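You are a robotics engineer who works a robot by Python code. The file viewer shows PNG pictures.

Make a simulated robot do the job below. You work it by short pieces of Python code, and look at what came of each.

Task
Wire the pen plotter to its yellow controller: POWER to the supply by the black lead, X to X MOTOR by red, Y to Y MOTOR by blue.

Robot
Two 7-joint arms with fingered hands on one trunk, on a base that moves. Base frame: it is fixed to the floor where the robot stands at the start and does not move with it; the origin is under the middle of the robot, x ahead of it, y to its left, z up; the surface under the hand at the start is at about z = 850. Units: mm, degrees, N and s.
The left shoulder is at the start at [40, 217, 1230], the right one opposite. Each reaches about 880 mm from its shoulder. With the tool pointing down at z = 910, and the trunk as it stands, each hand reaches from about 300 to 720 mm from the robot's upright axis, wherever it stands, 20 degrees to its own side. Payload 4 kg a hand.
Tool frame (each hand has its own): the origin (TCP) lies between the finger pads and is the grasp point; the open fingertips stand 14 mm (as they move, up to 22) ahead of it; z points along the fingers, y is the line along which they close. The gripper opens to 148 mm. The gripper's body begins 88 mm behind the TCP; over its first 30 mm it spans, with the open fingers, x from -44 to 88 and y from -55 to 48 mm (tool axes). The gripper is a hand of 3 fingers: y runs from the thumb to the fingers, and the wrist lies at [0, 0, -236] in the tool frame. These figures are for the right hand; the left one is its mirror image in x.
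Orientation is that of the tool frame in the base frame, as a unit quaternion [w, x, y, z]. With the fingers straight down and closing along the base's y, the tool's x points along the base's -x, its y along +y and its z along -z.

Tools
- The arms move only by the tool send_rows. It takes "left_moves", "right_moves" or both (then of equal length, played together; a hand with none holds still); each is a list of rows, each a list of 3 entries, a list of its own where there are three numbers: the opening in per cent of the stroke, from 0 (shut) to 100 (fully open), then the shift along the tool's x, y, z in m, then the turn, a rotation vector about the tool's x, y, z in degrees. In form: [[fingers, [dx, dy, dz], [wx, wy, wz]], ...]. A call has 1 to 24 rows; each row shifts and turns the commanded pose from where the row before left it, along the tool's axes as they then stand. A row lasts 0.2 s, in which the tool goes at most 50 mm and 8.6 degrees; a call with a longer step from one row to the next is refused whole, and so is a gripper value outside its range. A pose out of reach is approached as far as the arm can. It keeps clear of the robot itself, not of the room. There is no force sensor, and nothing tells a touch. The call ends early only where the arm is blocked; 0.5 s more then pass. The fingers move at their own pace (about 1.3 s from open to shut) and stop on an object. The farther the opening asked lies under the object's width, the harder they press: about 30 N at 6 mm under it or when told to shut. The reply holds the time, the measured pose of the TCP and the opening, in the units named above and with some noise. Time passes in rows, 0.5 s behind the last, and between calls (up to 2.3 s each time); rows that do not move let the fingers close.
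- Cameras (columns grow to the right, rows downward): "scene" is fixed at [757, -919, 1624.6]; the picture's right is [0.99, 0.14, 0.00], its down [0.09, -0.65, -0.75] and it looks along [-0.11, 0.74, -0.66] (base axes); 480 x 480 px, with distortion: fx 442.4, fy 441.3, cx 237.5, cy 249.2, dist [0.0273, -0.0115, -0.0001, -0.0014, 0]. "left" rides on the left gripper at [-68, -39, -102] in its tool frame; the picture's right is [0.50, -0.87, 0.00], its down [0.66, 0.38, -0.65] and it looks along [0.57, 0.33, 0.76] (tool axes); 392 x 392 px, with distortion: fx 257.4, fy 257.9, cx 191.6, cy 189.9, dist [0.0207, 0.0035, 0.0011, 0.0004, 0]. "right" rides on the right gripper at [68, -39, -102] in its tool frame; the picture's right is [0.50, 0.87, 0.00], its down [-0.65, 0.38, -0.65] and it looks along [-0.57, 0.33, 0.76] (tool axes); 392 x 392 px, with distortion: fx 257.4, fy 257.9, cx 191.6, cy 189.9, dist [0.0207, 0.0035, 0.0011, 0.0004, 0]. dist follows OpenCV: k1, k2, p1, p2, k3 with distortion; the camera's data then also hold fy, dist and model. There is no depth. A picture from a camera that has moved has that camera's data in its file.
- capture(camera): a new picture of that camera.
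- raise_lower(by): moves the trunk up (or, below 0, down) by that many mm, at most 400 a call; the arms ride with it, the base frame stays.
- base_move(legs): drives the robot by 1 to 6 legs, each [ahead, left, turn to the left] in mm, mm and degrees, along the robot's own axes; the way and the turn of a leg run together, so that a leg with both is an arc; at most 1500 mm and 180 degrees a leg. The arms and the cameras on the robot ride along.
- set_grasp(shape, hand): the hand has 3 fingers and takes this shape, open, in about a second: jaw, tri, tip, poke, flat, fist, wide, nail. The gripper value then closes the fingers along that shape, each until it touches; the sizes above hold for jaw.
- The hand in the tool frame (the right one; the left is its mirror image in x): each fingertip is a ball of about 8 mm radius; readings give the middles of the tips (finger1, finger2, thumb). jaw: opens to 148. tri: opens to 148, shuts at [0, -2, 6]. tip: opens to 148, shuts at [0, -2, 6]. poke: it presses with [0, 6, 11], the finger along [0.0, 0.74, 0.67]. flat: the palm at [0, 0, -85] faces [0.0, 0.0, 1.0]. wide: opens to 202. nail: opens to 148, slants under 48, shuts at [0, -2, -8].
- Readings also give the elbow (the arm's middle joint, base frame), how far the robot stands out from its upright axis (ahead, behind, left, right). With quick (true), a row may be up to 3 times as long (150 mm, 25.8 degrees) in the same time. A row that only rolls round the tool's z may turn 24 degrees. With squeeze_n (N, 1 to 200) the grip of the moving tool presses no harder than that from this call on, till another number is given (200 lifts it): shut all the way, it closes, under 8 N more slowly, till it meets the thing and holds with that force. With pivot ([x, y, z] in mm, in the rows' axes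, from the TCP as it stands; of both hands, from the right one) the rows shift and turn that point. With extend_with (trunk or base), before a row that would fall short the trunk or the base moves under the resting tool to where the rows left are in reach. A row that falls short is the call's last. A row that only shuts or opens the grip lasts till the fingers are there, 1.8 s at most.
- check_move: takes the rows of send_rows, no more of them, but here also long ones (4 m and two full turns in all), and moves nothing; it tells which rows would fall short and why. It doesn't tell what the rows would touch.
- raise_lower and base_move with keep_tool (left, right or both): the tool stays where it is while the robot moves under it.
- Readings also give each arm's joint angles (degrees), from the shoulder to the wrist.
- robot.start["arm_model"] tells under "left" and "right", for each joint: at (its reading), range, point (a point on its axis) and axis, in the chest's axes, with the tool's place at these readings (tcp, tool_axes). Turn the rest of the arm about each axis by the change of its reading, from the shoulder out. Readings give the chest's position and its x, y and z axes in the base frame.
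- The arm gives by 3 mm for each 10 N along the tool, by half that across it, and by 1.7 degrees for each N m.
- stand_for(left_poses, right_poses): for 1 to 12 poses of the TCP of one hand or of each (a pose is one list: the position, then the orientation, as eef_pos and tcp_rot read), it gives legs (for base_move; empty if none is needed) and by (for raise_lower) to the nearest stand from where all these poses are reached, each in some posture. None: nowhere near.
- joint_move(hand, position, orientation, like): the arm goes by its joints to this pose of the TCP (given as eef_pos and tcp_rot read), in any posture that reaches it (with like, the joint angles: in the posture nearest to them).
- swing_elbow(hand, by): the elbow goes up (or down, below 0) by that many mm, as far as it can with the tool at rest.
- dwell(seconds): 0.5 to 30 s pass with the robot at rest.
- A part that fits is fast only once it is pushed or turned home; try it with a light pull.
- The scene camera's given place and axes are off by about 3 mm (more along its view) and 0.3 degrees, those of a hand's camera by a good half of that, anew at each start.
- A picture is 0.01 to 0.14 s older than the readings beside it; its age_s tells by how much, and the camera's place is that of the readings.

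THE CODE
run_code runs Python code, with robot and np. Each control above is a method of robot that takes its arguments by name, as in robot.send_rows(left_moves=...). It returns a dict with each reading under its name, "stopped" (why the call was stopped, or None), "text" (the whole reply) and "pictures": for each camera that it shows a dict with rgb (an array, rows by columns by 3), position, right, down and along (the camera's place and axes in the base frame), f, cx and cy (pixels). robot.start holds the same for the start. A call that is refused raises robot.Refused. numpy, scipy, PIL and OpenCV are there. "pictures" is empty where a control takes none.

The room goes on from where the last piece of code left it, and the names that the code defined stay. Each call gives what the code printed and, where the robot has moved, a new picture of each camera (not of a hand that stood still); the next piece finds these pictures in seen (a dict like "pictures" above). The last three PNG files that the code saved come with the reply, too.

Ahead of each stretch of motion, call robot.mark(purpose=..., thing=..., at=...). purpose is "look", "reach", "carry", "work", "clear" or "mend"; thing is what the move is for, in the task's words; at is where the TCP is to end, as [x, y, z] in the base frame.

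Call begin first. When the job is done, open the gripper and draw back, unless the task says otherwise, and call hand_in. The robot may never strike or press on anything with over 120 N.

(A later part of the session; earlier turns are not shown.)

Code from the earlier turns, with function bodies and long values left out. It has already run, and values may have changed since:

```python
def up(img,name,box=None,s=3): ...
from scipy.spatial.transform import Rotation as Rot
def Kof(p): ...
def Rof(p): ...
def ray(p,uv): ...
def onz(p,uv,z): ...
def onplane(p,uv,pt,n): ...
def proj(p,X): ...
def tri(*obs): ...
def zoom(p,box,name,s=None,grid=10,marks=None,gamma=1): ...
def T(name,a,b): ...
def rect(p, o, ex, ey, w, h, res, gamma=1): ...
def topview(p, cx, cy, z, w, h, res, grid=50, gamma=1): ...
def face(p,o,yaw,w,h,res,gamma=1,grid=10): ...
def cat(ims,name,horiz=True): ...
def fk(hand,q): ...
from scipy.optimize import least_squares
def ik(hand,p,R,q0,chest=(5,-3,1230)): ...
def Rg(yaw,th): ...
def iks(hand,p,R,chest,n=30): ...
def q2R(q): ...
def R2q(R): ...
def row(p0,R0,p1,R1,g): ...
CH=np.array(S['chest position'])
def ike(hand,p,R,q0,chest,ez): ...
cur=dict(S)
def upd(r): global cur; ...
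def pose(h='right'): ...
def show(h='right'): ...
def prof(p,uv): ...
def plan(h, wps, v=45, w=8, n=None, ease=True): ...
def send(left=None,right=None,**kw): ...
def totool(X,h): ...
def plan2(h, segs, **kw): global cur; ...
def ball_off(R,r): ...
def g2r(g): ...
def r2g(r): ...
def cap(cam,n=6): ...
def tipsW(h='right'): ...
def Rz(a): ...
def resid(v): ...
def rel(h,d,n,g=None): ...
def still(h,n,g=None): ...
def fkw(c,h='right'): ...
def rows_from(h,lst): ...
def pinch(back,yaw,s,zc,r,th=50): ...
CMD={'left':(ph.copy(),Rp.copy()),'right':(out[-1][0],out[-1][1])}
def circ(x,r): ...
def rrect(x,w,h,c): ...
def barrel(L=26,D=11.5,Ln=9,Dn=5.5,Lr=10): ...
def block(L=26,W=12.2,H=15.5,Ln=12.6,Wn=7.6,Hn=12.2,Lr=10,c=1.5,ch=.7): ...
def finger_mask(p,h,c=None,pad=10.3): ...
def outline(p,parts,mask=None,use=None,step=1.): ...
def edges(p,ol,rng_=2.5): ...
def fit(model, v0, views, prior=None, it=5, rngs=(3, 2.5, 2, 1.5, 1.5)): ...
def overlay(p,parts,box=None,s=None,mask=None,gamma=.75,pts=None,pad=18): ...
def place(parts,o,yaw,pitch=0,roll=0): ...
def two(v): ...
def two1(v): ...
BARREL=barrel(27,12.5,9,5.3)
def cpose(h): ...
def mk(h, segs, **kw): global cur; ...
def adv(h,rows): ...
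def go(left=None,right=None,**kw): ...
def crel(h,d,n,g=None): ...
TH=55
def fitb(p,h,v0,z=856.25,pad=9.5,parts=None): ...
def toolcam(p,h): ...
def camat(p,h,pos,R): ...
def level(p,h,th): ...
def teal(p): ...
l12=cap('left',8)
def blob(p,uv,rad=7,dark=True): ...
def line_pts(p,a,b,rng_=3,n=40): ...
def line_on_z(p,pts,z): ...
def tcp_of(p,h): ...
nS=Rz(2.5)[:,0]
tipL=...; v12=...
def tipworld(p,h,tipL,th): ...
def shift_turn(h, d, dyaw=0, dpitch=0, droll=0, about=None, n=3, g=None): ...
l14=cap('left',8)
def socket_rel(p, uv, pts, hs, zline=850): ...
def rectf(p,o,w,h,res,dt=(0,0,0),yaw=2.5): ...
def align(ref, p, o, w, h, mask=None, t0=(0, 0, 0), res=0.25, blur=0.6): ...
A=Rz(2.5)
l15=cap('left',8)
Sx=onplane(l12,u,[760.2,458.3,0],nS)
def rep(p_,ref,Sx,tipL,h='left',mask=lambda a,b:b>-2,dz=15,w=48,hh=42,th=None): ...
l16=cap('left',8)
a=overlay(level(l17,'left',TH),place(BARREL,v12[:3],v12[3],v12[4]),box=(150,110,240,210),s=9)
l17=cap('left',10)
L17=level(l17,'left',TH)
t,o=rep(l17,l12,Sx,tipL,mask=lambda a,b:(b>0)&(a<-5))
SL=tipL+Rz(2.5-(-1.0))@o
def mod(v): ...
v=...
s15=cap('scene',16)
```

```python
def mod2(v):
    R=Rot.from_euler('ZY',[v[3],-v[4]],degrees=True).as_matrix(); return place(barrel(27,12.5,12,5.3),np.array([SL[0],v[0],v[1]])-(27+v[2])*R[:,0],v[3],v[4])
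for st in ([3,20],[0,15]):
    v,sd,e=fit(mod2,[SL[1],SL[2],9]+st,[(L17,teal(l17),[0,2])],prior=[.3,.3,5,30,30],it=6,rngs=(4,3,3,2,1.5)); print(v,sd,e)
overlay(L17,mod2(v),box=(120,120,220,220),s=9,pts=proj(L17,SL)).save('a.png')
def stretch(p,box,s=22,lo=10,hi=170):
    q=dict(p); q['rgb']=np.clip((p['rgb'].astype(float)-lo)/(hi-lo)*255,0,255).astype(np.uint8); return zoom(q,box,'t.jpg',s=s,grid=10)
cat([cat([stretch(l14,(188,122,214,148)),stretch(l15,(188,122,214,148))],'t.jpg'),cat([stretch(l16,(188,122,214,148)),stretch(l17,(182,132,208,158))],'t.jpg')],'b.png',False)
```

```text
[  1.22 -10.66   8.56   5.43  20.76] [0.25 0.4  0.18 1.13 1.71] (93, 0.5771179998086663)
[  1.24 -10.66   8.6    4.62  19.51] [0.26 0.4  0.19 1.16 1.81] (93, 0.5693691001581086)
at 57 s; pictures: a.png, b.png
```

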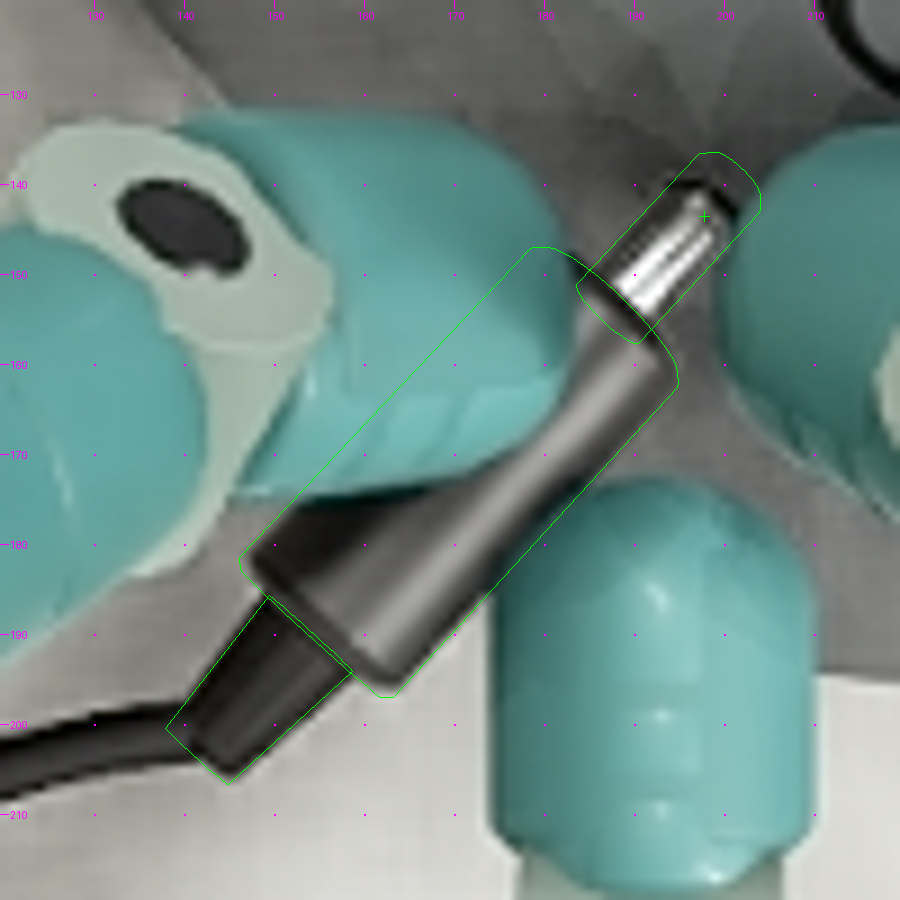

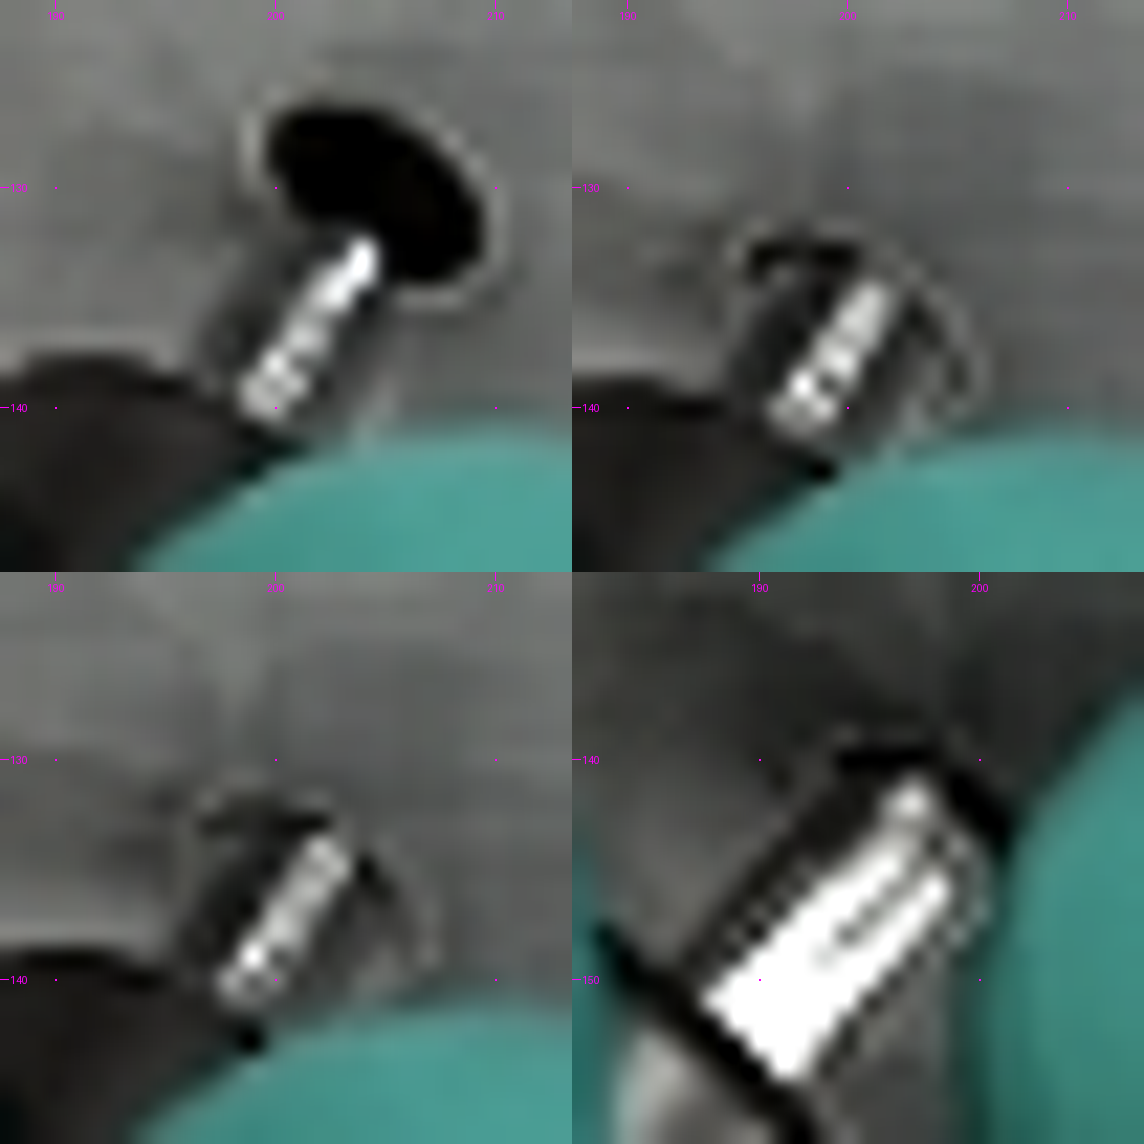

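```python
robot.mark(purpose='mend',thing='first plug of the black lead',at=(CMD['left'][0]+A@[-5,0,0]).tolist())
r=go(left=still('left',1,g=r2g(17))+crel('left',A@[-5,0,0],2,g=r2g(22))+still('left',1,g=r2g(22)))
l18=cap('left',8)
zoom(l18,(70,90,270,290),'a.png',s=5,grid=20,gamma=.8)
s15=cap('scene',12); zoom(s15,(245,120,315,185),'b.png',s=14,gamma=.8)
```

```text
left meas [732.4 457.  899.6] -cmd [0.77 0.47 0.65] rot [ 0.09 -0.09  0.13] w 29.8 tips [[-19.2, 11.7, 6.7], [18.9, 11.7, 5.8], [-0.5, -24.1, 6.1]] q [  83.   49. -120.   62.   30.   -9.  -96.] t 57.9
at 58 s; pictures: scene, left, a.png, b.png
```

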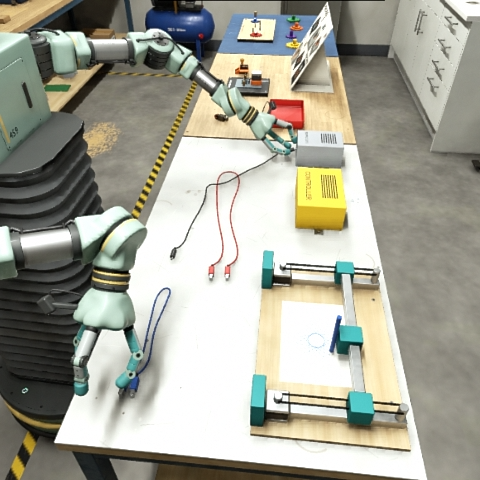

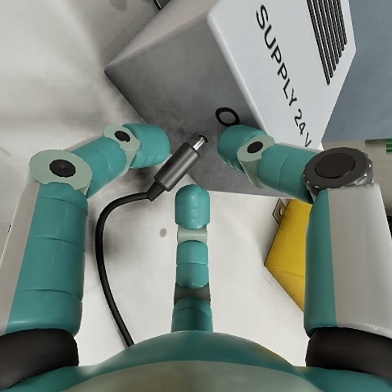

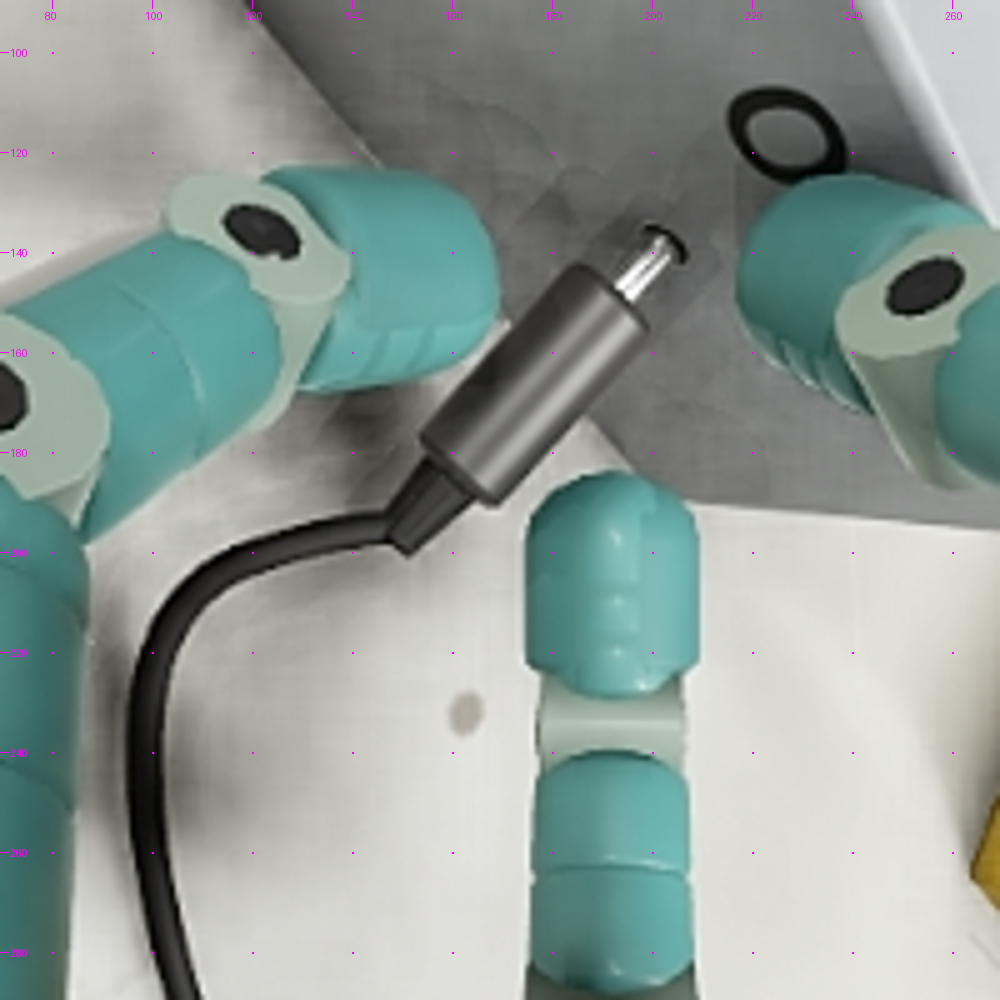

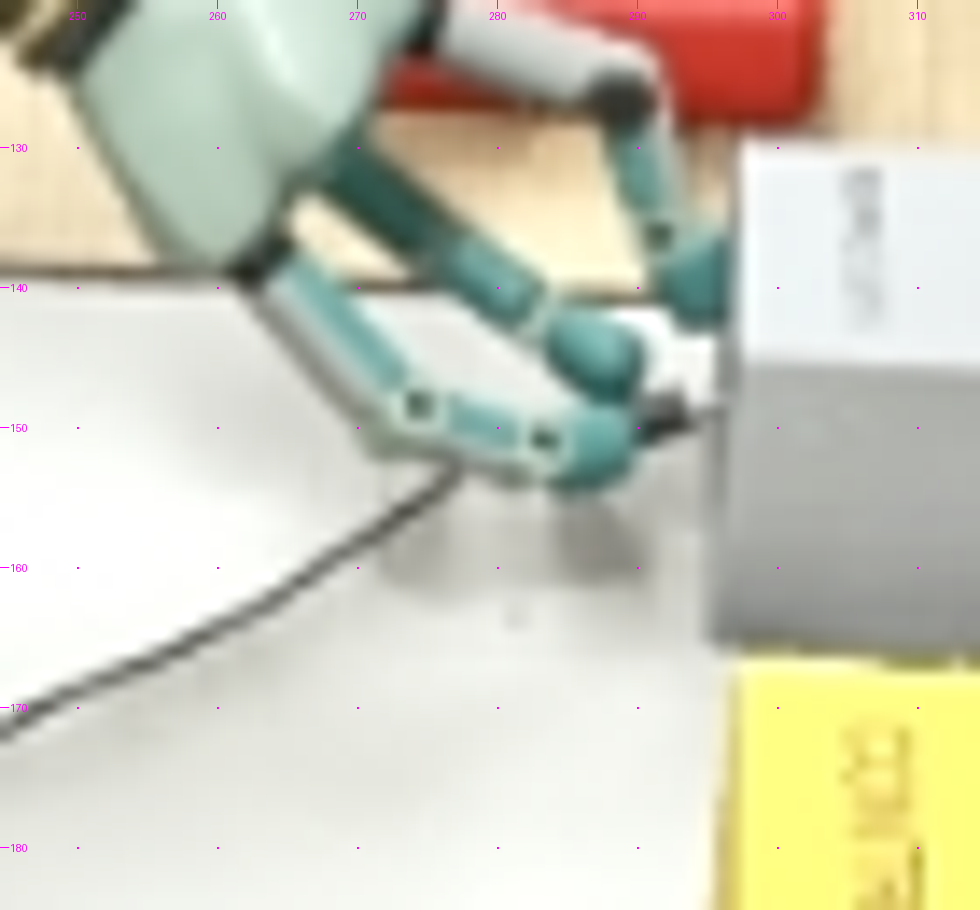

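```python
t,c=align(l12,l18,Sx+[0,0,15],48,42,lambda a,b:(b>0)&(a<-6)); print(t,c)
q18=dict(l18); 
def modw(v,S=Sx,parts=None):
    R=Rot.from_euler('ZY',[v[3],-v[4]],degrees=True).as_matrix(); return place(parts or BARREL,S+A@[0,v[0],v[1]]-(27+v[2])*R[:,0],v[3],v[4])
q18['position']=np.array(l18['position'])+t
v18,sd,e=fit(modw,[0,0,8.6,4,20],[(q18,teal(l18),[0,2])],prior=[.4,.4,5,30,30],it=6); print(v18,sd,e)
overlay(q18,modw(v18),pts=proj(q18,Sx)).save('a.png')
print('tcp',tcp_of(q18,'left')[0],'cmd',CMD['left'][0])
Rq=Rot.from_euler('ZY',[v18[3],-v18[4]],degrees=True).as_matrix(); ax=Rq[:,0]
G=Sx+A@[0,v18[0],v18[1]]-(27+v18[2]-10)*ax; print('grasp centre',G)
Rc=Rg(2.5,72); pc=G-6*Rc[:,2]
rows=mk('left',[[(pc-22*nS+[0,0,8],Rg(2,64),r2g(23)),(pc-14*nS+[0,0,0],Rc,None)]],v=8,w=3.5)
print(len(rows),robot.check_move(left_moves=rows)['text'])
q=cur['left_joint angles']
for i in range(len(rows)):
    p_,R_=adv('left',rows[:i+1]); q,e,el=ik('left',p_,R_,q,CH); print(q.round(),round(e,1),el.round())
```

```text
[-0.89  0.44  1.97] 0.9338943
[ 0.61  0.75  9.9   4.02 18.7 ] [0.47 0.83 0.3  1.36 2.08] (147, 0.5093074576597106)
tcp [731.06 459.31 900.22] cmd [731.63 456.53 898.95]
grasp centre [734.75 457.3  880.46]
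7 every row is in reach
left fingertips at the last pose, as now bent (base frame): [[717.0, 475.0, 870.0], [719.0, 437.0, 870.0], [729.0, 457.0, 903.0]]
[  79.   50. -114.   63.   26.  -11.  -95.] 0.0 [ 290.  478. 1171.]
[  73.   53. -103.   67.   18.  -16.  -92.] 0.0 [ 271.  489. 1151.]
[ 66.  54. -94.  69.  11. -18. -88.] 0.0 [ 257.  495. 1133.]
[ 60.  54. -86.  70.   3. -20. -85.] 0.0 [ 248.  495. 1115.]
[ 54.  53. -78.  69.  -6. -20. -81.] 0.0 [ 240.  491. 1094.]
[ 48.  51. -68.  67. -16. -18. -78.] 0.0 [ 235.  482. 1071.]
[ 45.  49. -63.  65. -21. -17. -77.] 0.0 [ 233.  476. 1059.]
at 58 s; pictures: scene, a.png
```

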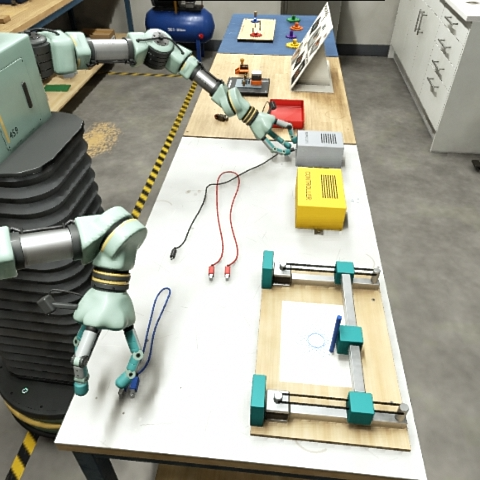

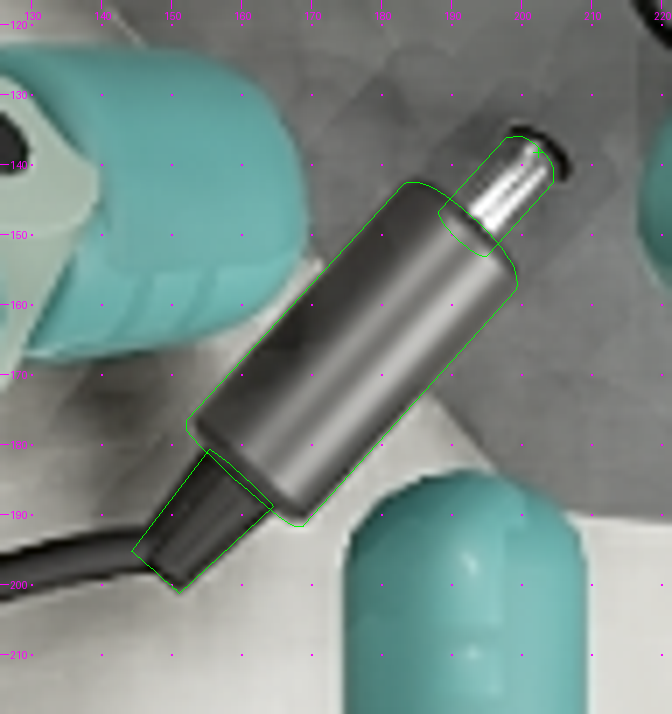

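```python
re=G-20*ax; print('relief end',re)
for uv in [(147,195),(130,197),(112,205),(101,222),(98,250),(102,275),(107,290)]:
    o_,d_=ray(q18,uv); pts=np.array([o_+d_*(z-o_[2])/d_[2] for z in (852,860,868,876)]); print(uv,pts.round().tolist(),proj(s15,pts).round().tolist())
def chain(p,R,r,h='left'):
    out=[]
    for az in (30,150,270):
        u_=np.array([np.cos(np.radians(az)),np.sin(np.radians(az)),0]); out.append([p+R@x for x in (u_*r+[0,0,6],u_*(r+13)+[0,0,-9],u_*(48+.4*(r-18))+[0,0,-37.5],u_*33+[0,0,-88])])
    return np.array(out)
print(chain(pc,Rc,23).round())
```

```text
relief end [715.85 455.97 874.05]
(147, 195) [[725.0, 444.0, 852.0], [722.0, 449.0, 860.0], [719.0, 454.0, 868.0], [716.0, 459.0, 876.0]] [[285.0, 158.0], [284.0, 155.0], [284.0, 152.0], [283.0, 150.0]]
(130, 197) [[717.0, 453.0, 852.0], [714.0, 458.0, 860.0], [711.0, 462.0, 868.0], [709.0, 466.0, 876.0]] [[283.0, 157.0], [282.0, 154.0], [282.0, 151.0], [281.0, 148.0]]
(112, 205) [[705.0, 459.0, 852.0], [703.0, 463.0, 860.0], [701.0, 467.0, 868.0], [699.0, 471.0, 876.0]] [[280.0, 156.0], [279.0, 153.0], [279.0, 150.0], [279.0, 148.0]]
(101, 222) [[694.0, 458.0, 852.0], [693.0, 462.0, 860.0], [691.0, 466.0, 868.0], [690.0, 470.0, 876.0]] [[276.0, 155.0], [276.0, 153.0], [276.0, 150.0], [276.0, 147.0]]
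(98, 250) [[681.0, 449.0, 852.0], [681.0, 454.0, 860.0], [680.0, 458.0, 868.0], [679.0, 463.0, 876.0]] [[272.0, 157.0], [272.0, 154.0], [273.0, 151.0], [273.0, 148.0]]
(102, 275) [[672.0, 437.0, 852.0], [671.0, 442.0, 860.0], [671.0, 448.0, 868.0], [671.0, 453.0, 876.0]] [[269.0, 158.0], [270.0, 155.0], [270.0, 152.0], [270.0, 150.0]]
(107, 290) [[666.0, 428.0, 852.0], [667.0, 434.0, 860.0], [667.0, 440.0, 868.0], [667.0, 445.0, 876.0]] [[268.0, 159.0], [268.0, 156.0], [268.0, 153.0], [269.0, 151.0]]
[[[732. 437. 870.]
  [716. 425. 868.]
  [688. 412. 870.]
  [642. 425. 894.]]

 [[730. 477. 870.]
  [714. 488. 868.]
  [684. 498. 870.]
  [639. 482. 894.]]

 [[742. 458. 902.]
  [732. 457. 919.]
  [709. 456. 941.]
  [656. 454. 941.]]]
at 58 s; pictures: none, as the robot has not moved
```

```python
bias=np.array([0,1.5,.8])
pc=G-6*Rc[:,2]-1.5*nS+[0,0,0.5]
r=go(left=mk('left',[[(pc-bias,Rc,r2g(23))]],v=5,w=3)+still('left',1,g=r2g(23)))
l19=cap('left',8)
t,c=align(l12,l19,Sx+[0,0,15],48,42,lambda a,b:(b>0)&(a<-6)); print(t,c)
zoom(l19,(70,60,290,280),'a.png',s=5,grid=20,gamma=.8)
s16=cap('scene',12); zoom(s16,(205,100,315,185),'b.png',s=9,gamma=.8)
```

```text
left meas [728.3 455.5 881.5] -cmd [ 0.75  0.02 -0.51] rot [-0.19  0.07 -0.03] w 28.7 tips [[-19.2, 11.7, 6.7], [20.4, 11.7, 5.8], [-0.4, -23.2, 6.0]] q [ 45.  47. -59.  63. -16. -14. -86.] t 60.2
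[ 0.29  0.73 -0.25] 0.99760526
at 60 s; pictures: scene, left, a.png, b.png
```

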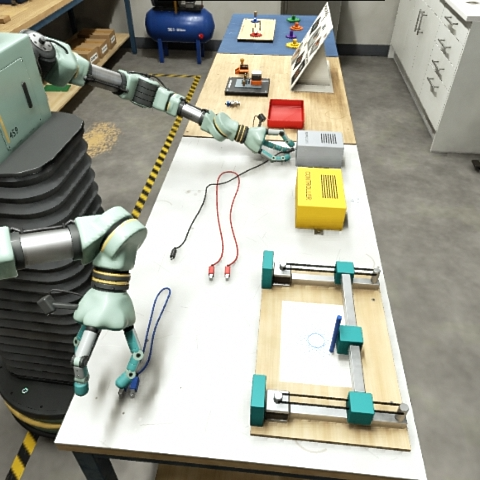

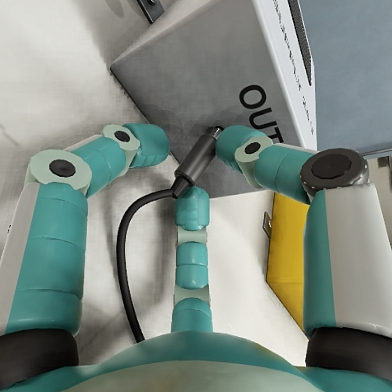

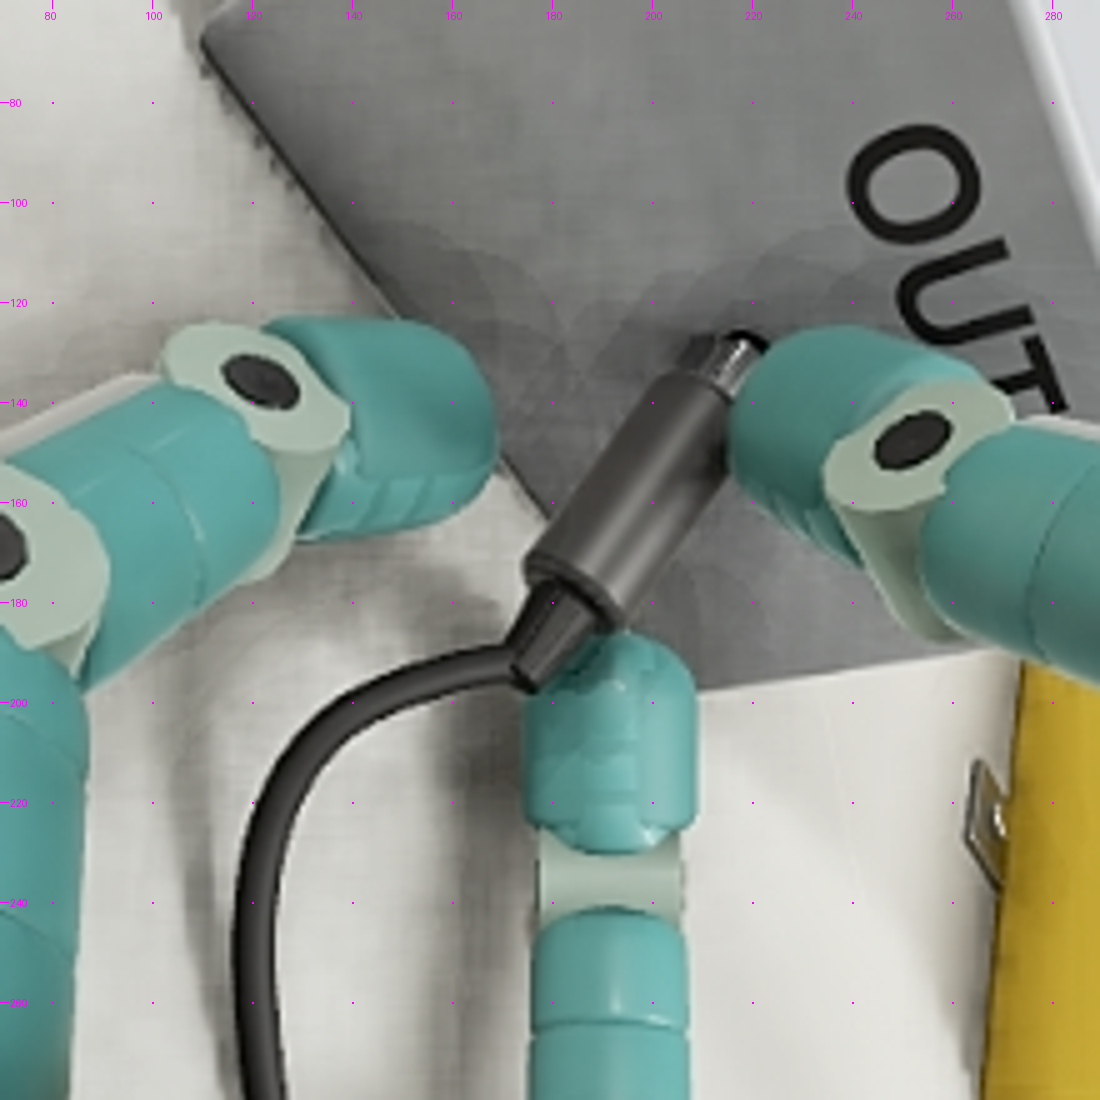

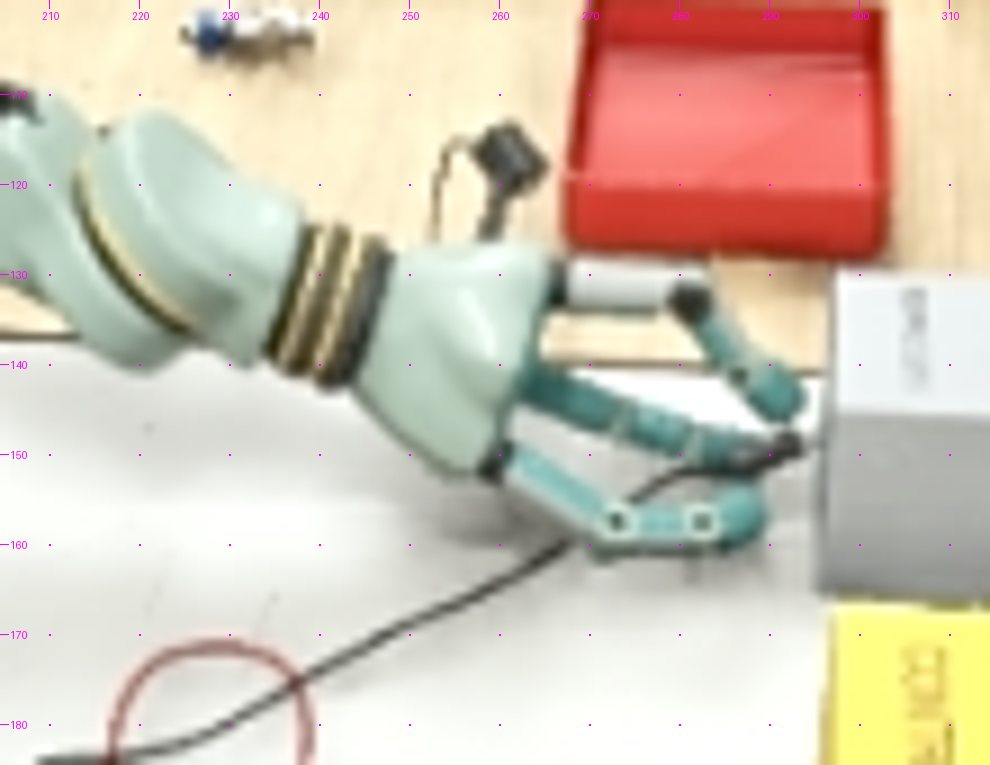

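```python
t,c=align(l12,l19,Sx+[0,0,15],48,42,lambda a,b:(b>0)&(a<6)); print(t,c)
q19=dict(l19); q19['position']=np.array(l19['position'])+t
v19,sd,e=fit(modw,[0,0,9.3,4,19],[(q19,teal(l19),[0,2])],prior=[.4,.4,5,30,30],it=6); print(v19,sd,e)
overlay(q19,modw(v19),pts=proj(q19,Sx)).save('a.png')
tp,R_=tcp_of(q19,'left'); print('tcp',tp,'cmd',CMD['left'][0])
Rq=Rot.from_euler('ZY',[v19[3],-v19[4]],degrees=True).as_matrix(); ax=Rq[:,0]; back=Sx+A@[0,v19[0],v19[1]]-(27+v19[2])*ax
for r_ in (23,16,14.25):
    print(r_,[(Rq.T@(x-back)).round(1) for x in chain(tp,R_,r_)[:,0]])
```

```text
[ 0.48  0.64 -0.29] 0.99178076
[-0.03  0.15  7.78 13.03 32.  ] [0.25 0.37 0.31 2.26 2.43] (119, 0.4774286445181473)
tcp [728.07 456.29 880.27] cmd [727.55 455.48 882.01]
23 [array([ -4.6, -14.9,  -0.1]), array([ 1.5, 24.3, -4.1]), array([24.8,  2.8, 20.1])]
16 [array([-1. , -9.1,  1.5]), array([ 3.3, 18.2, -1.2]), array([19.5,  3.2, 15.6])]
14.25 [array([-0.1, -7.6,  2. ]), array([ 3.7, 16.6, -0.5]), array([18.1,  3.3, 14.5])]
at 60 s; pictures: a.png
```

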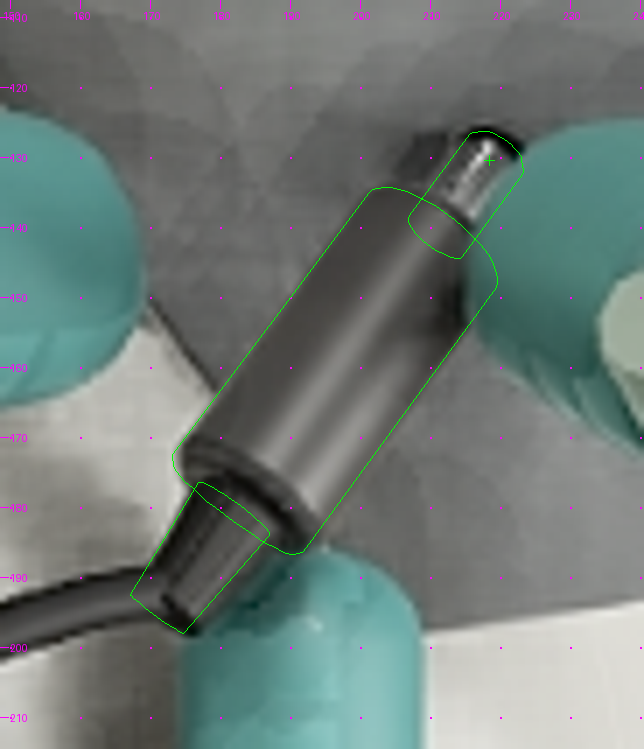

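```python
def modj(v): return modw(v,parts=barrel(27,v[5],9,5.3)) if False else place(barrel(v[6],v[5],9,5.3),Sx+A@[0,v[0],v[1]]-(v[6]+v[2])*Rot.from_euler('ZY',[v[3],-v[4]],degrees=True).as_matrix()[:,0],v[3],v[4])
# l18's camera: tie it to the socket's own spot as well as to the O
t18,c=align(l12,l18,Sx+[0,0,15],48,42,lambda a,b:(b>0)&(a<-9)); print(t18,c)
q18['position']=np.array(l18['position'])+t18
for views in ([(q18,teal(l18),[0,2])],[(q19,teal(l19),[0,2])],[(q18,teal(l18),[0,2]),(q19,teal(l19),[0,2])]):
    v,sd,e=fit(modj,[0,0,8.6,4,20,12.2,26.5],views,prior=[.3,.3,3,20,20,1,1],it=6); print(v,sd,e)
vj=v; Rq=Rot.from_euler('ZY',[v[3],-v[4]],degrees=True).as_matrix(); ax=Rq[:,0]; back=Sx+A@[0,v[0],v[1]]-(v[6]+v[2])*ax
for r_ in (23,16,14.25):
    print(r_,[(Rq.T@(x-back)).round(1) for x in chain(tp,R_,r_)[:,0]])
cat([overlay(q18,modj(v),s=7),overlay(q19,modj(v),s=7)],'a.png')
```

```text
[-0.69  0.33  1.78] 0.9737177
[ 1.59 -0.48 14.37 -9.56 -8.09 10.24 27.99] [0.52 0.87 1.01 1.36 2.36 0.17 0.76] (140, 0.8039680683434348)
[-0.11  0.16  6.68 18.31 37.37 12.64 28.01] [0.23 0.32 0.63 4.43 3.99 0.21 0.63] (127, 0.480682928681318)
[ 0.19  0.06  8.98  5.46 21.31 12.5  27.5 ] [0.18 0.27 0.22 0.55 0.76 0.07 0.18] (257, 0.4994673807438137)
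23 [array([ -0.1, -19.3,  -8.1]), array([ 1.8, 20.4, -9. ]), array([22.8,  0.1, 18.1])]
16 [array([  2.4, -13.3,  -5.6]), array([ 3.7, 14.3, -6.1]), array([18.3,  0.2, 12.7])]
14.25 [array([  3.1, -11.8,  -4.9]), array([ 4.2, 12.8, -5.4]), array([17.2,  0.2, 11.3])]
at 60 s; pictures: a.png
```

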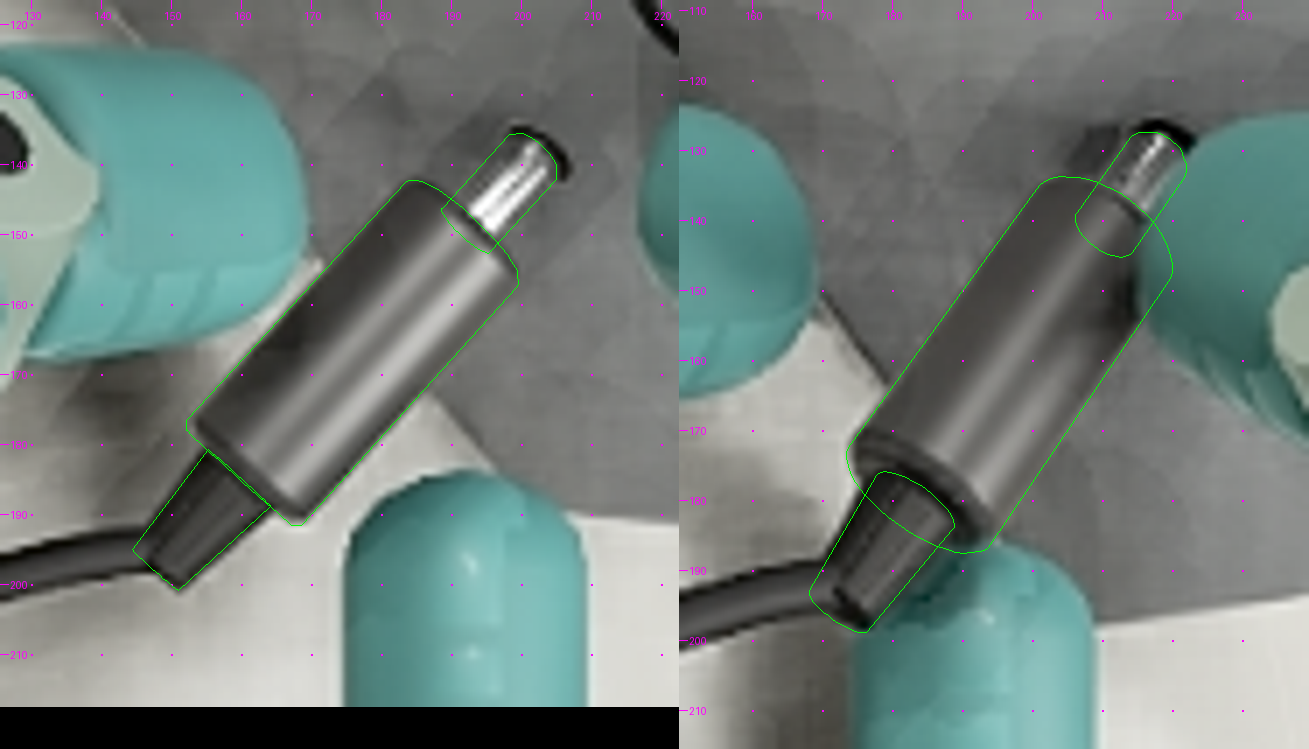

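```python
robot.mark(purpose='mend',thing='first plug of the black lead, held by three fingers',at=(CMD['left'][0]+A@[3,0,3]).tolist())
r=go(left=crel('left',A@[3,-.4,2.8],2,g=r2g(20))+still('left',1,g=r2g(20))+still('left',4,g=r2g(11)),squeeze_n=5)
l20=cap('left',8)
t,c=align(l12,l20,Sx+[0,0,15],48,42,lambda a,b:(b>0)&(a<-6)); print(t,c)
zoom(l20,(120,90,270,240),'a.png',s=7,grid=20,gamma=.8)
s16=cap('scene',12); zoom(s16,(255,125,315,175),'b.png',s=14,gamma=.8)
```

```text
left meas [731.1 456.5 885.5] -cmd [0.53 1.28 0.69] rot [-0.19  0.07 -0.03] w 15.2 tips [[-10.2, 5.9, 5.3], [12.4, 6.1, 5.4], [0.9, -14.2, 4.7]] q [ 46.  47. -60.  62. -15. -14. -87.] t 62.5
[-0.09  0.82 -0.56] 0.99741715
at 63 s; pictures: scene, left, a.png, b.png
```

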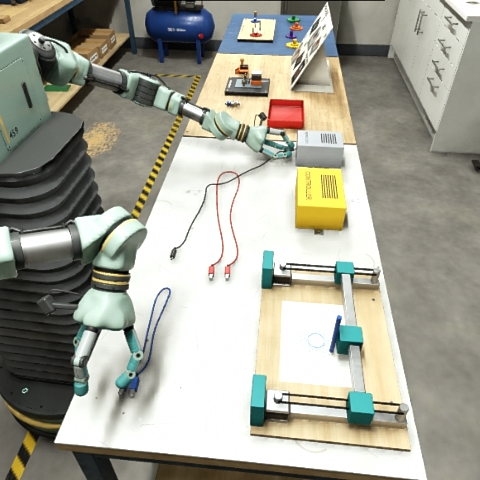

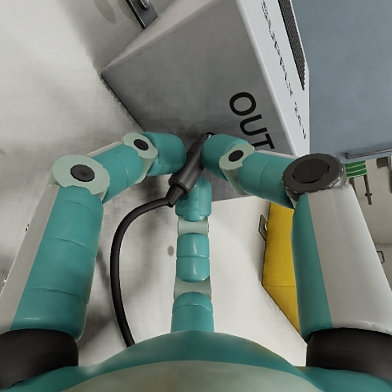

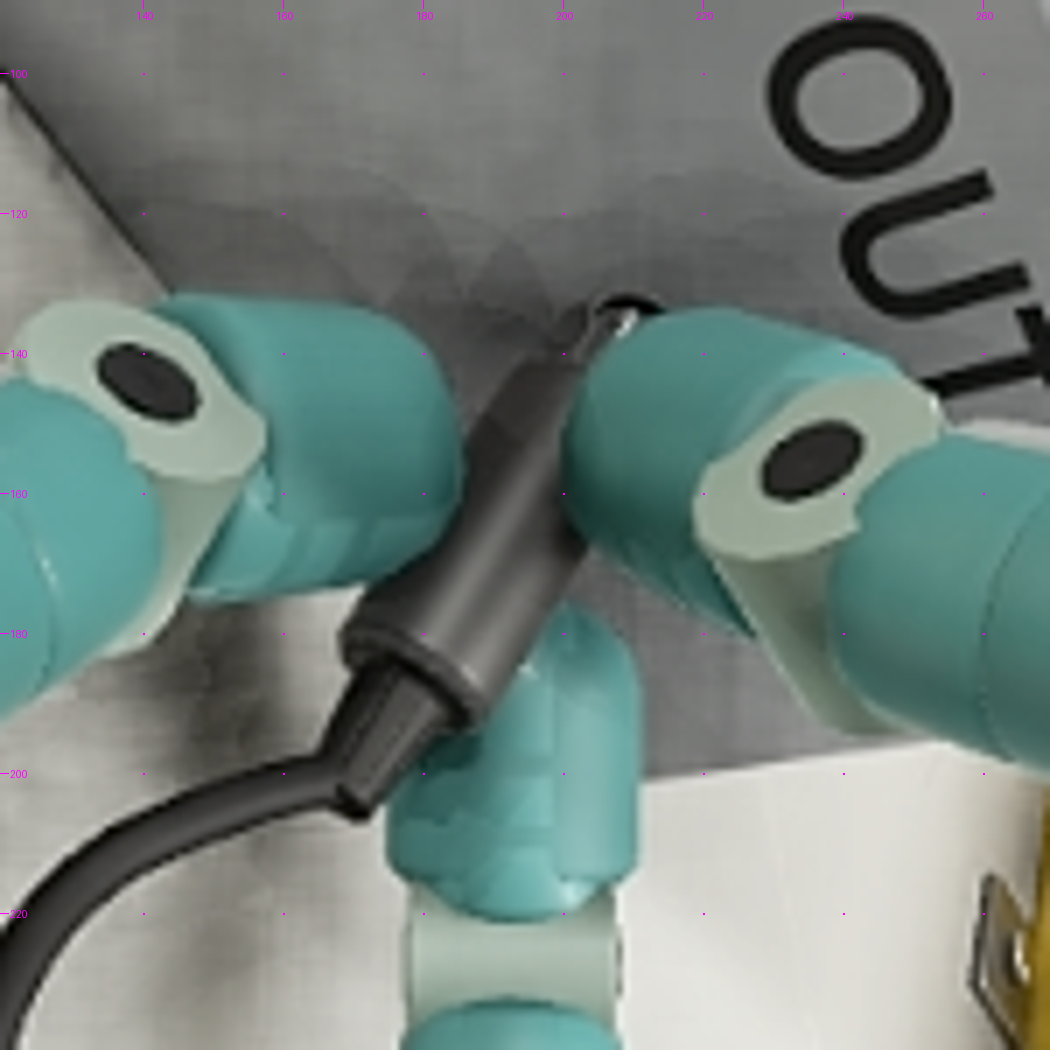

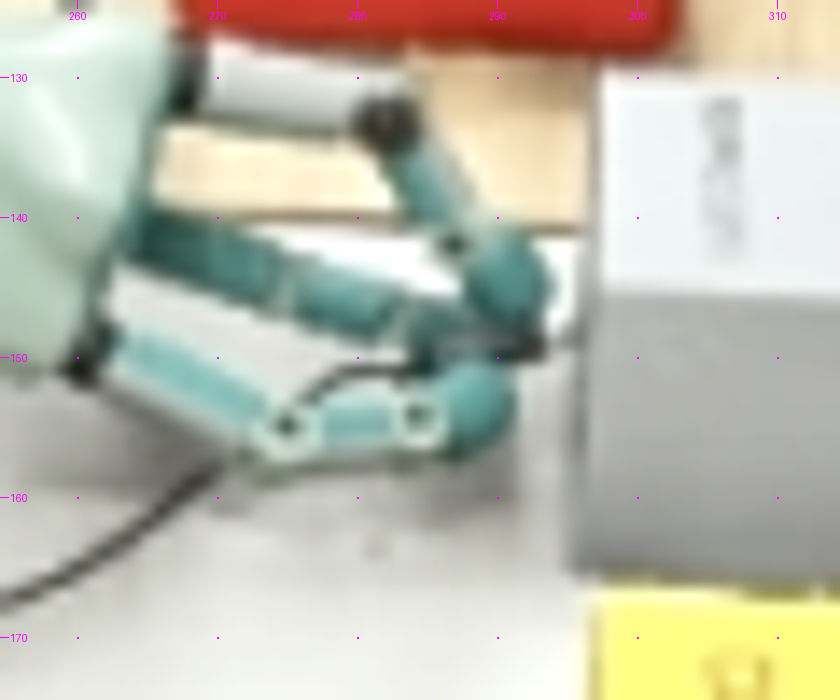

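```python
def cyl_from_tips(p_,t,S=Sx,h='left'):
    tp,R_=tcp_of(p_,h); W=tp+t+np.array(cur[h+'_fingertips'])@R_.T
    def f(v):
        ax=Rot.from_euler('ZY',[v[0],-v[1]],degrees=True).as_matrix()[:,0]; d=W-S; return np.linalg.norm(d-np.outer(d@ax,ax),axis=1)-v[2]
    v=least_squares(f,[2.5,5,13]).x; ax=Rot.from_euler('ZY',[v[0],-v[1]],degrees=True).as_matrix()[:,0]
    print('yaw,pitch,radius',v,'tips from the face',(W-S)@ax,'tcp',tp+t); return v
cyl_from_tips(l20,t)
robot.mark(purpose='work',thing='first plug of the black lead, into the supply',at=(CMD['left'][0]+A@[10,0,4]).tolist())
r=go(left=crel('left',A@[1.2,.6,4.2],3)+still('left',1))
l21=cap('left',8)
t,c=align(l12,l21,Sx+[0,0,15],48,42,lambda a,b:(b>0)&(a<-6)); print(t,c); cyl_from_tips(l21,t)
cat([zoom(l20,(150,110,250,220),'t.jpg',s=6,grid=20,gamma=.7),zoom(l21,(150,110,250,220),'t.jpg',s=6,grid=20,gamma=.7)],'a.png')
```

```text
yaw,pitch,radius [ 6.82 11.69 12.48] tips from the face [-26.62 -28.25 -17.95] tcp [731.33 456.35 884.88]
left meas [732.3 456.3 887.9] -cmd [ 0.56  0.43 -1.11] rot [-0.26  0.23 -0.08] w 15.1 tips [[-10.8, 6.8, 4.9], [11.9, 7.3, 5.3], [-0.6, -13.4, 4.9]] q [ 47.  48. -61.  63. -14. -15. -87.] t 63.8
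[-1.12 -1.15  0.42] 0.99723107
yaw,pitch,radius [ 6.16  6.28 12.79] tips from the face [-26.01 -27.26 -18.29] tcp [731.83 456.26 887.82]
at 64 s; pictures: scene, a.png
```

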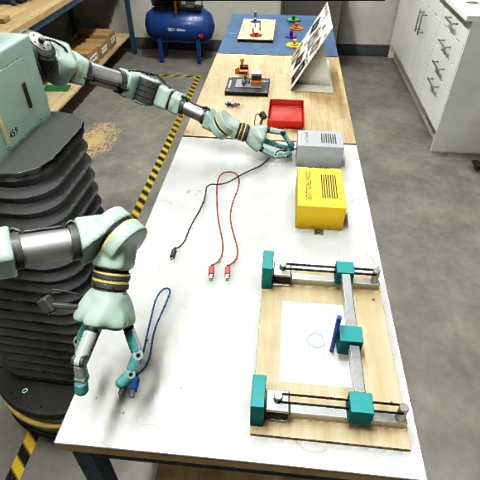

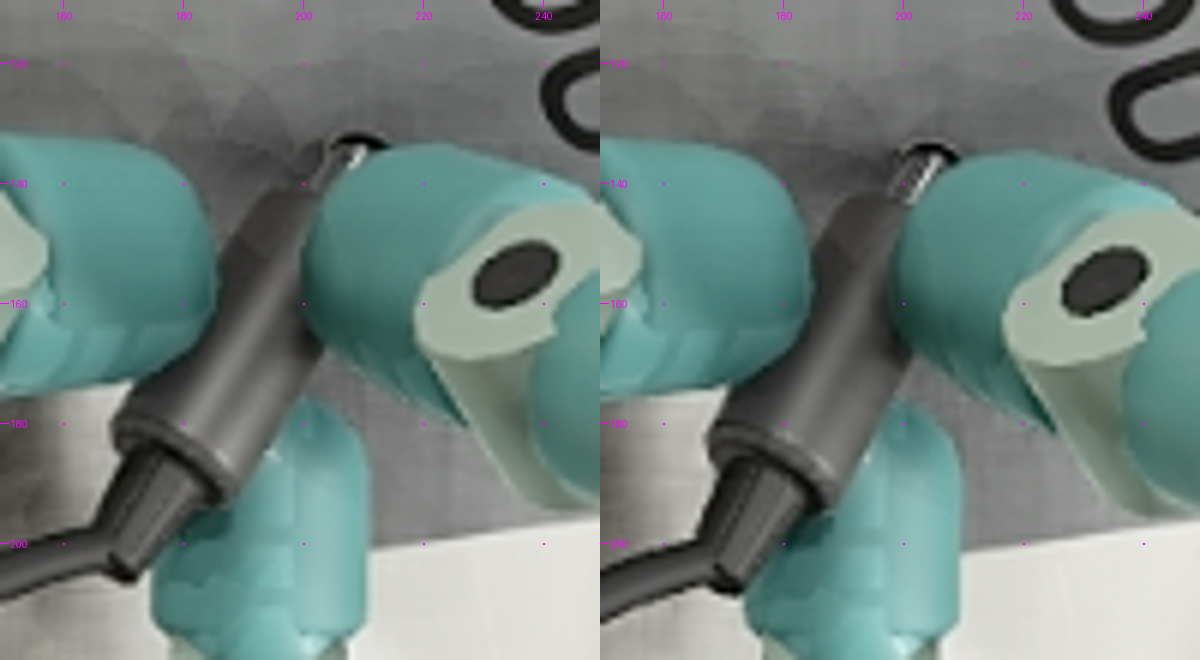

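```python
q21=dict(l21); q21['position']=np.array(l21['position'])+t
for pt in (3,6.3,9):
    v,sd,e=fit(modj,[0,0,8.6,4,pt,12.5,27.5],[(q21,teal(l21),[0,2])],prior=[.2,.2,3,20,.01,.01,.01],it=6); print(v,e)
overlay(q21,modj(v),s=9).save('a.png')
```

```text
[ 0.37 -0.15  7.39  3.39  3.   12.5  27.5 ] (36, 0.4099392417309406)
[-0.03  0.08 11.56  1.08  6.3  12.5  27.5 ] (56, 0.6650712262564669)
[-0.06  0.1  10.28  3.14  9.   12.5  27.5 ] (58, 0.5236228457626083)
at 64 s; pictures: a.png
```

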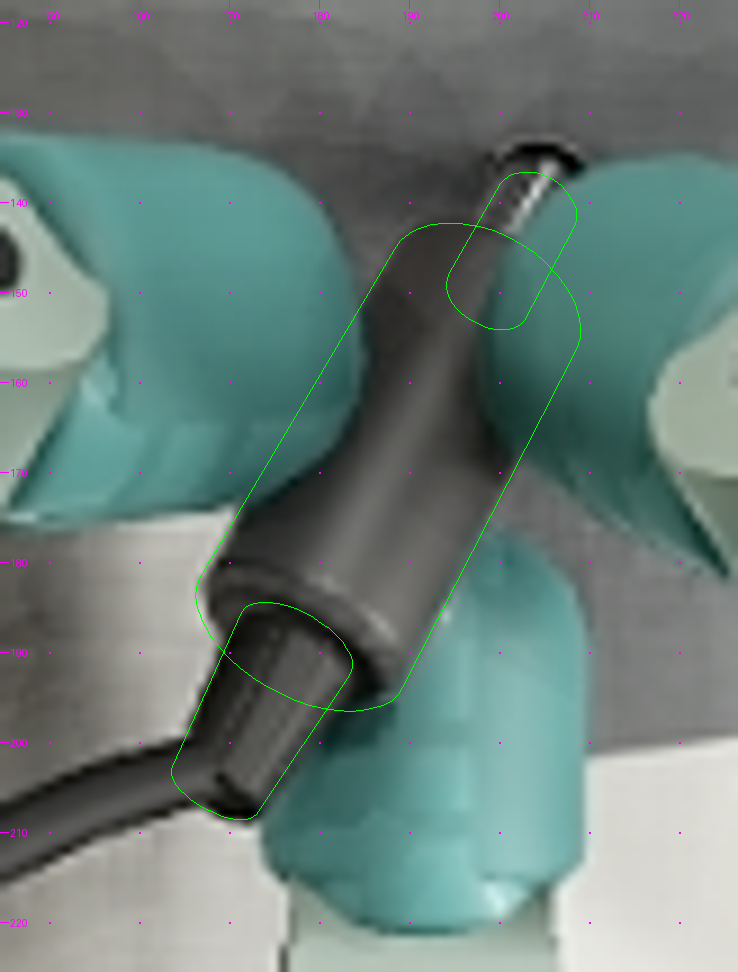

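```python
r=go(left=crel('left',A@[.5,.6,3.2],2,g=r2g(10))+still('left',1,g=r2g(10))+crel('left',A@[4,0,0],3,g=r2g(10))+still('left',1,g=r2g(10)),squeeze_n=15)
l22=cap('left',8)
t,c=align(l12,l22,Sx+[0,0,15],48,42,lambda a,b:(b>0)&(a<-6)); print(t,c); cyl_from_tips(l22,t)
cat([zoom(l21,(150,110,250,220),'t.jpg',s=6,grid=20,gamma=.7),zoom(l22,(150,110,250,220),'t.jpg',s=6,grid=20,gamma=.7)],'a.png')
s16=cap('scene',12); zoom(s16,(255,125,315,175),'b.png',s=14,gamma=.8)
```

```text
left meas [733.8 456.8 891.5] -cmd [-2.41  0.14 -0.71] rot [-0.13  0.23  0.01] w 13.9 tips [[-11.3, 5.9, 5.3], [11.2, 7.6, 4.3], [0.7, -10.2, 4.1]] q [ 48.  48. -62.  62. -13. -15. -87.] t 65.5
[-0.26  0.94 -1.17] 0.996266
yaw,pitch,radius [ 2.73  1.72 12.02] tips from the face [-23.42 -24.99 -19.09] tcp [733.69 457.41 891.35]
at 66 s; pictures: scene, left, a.png, b.png
```

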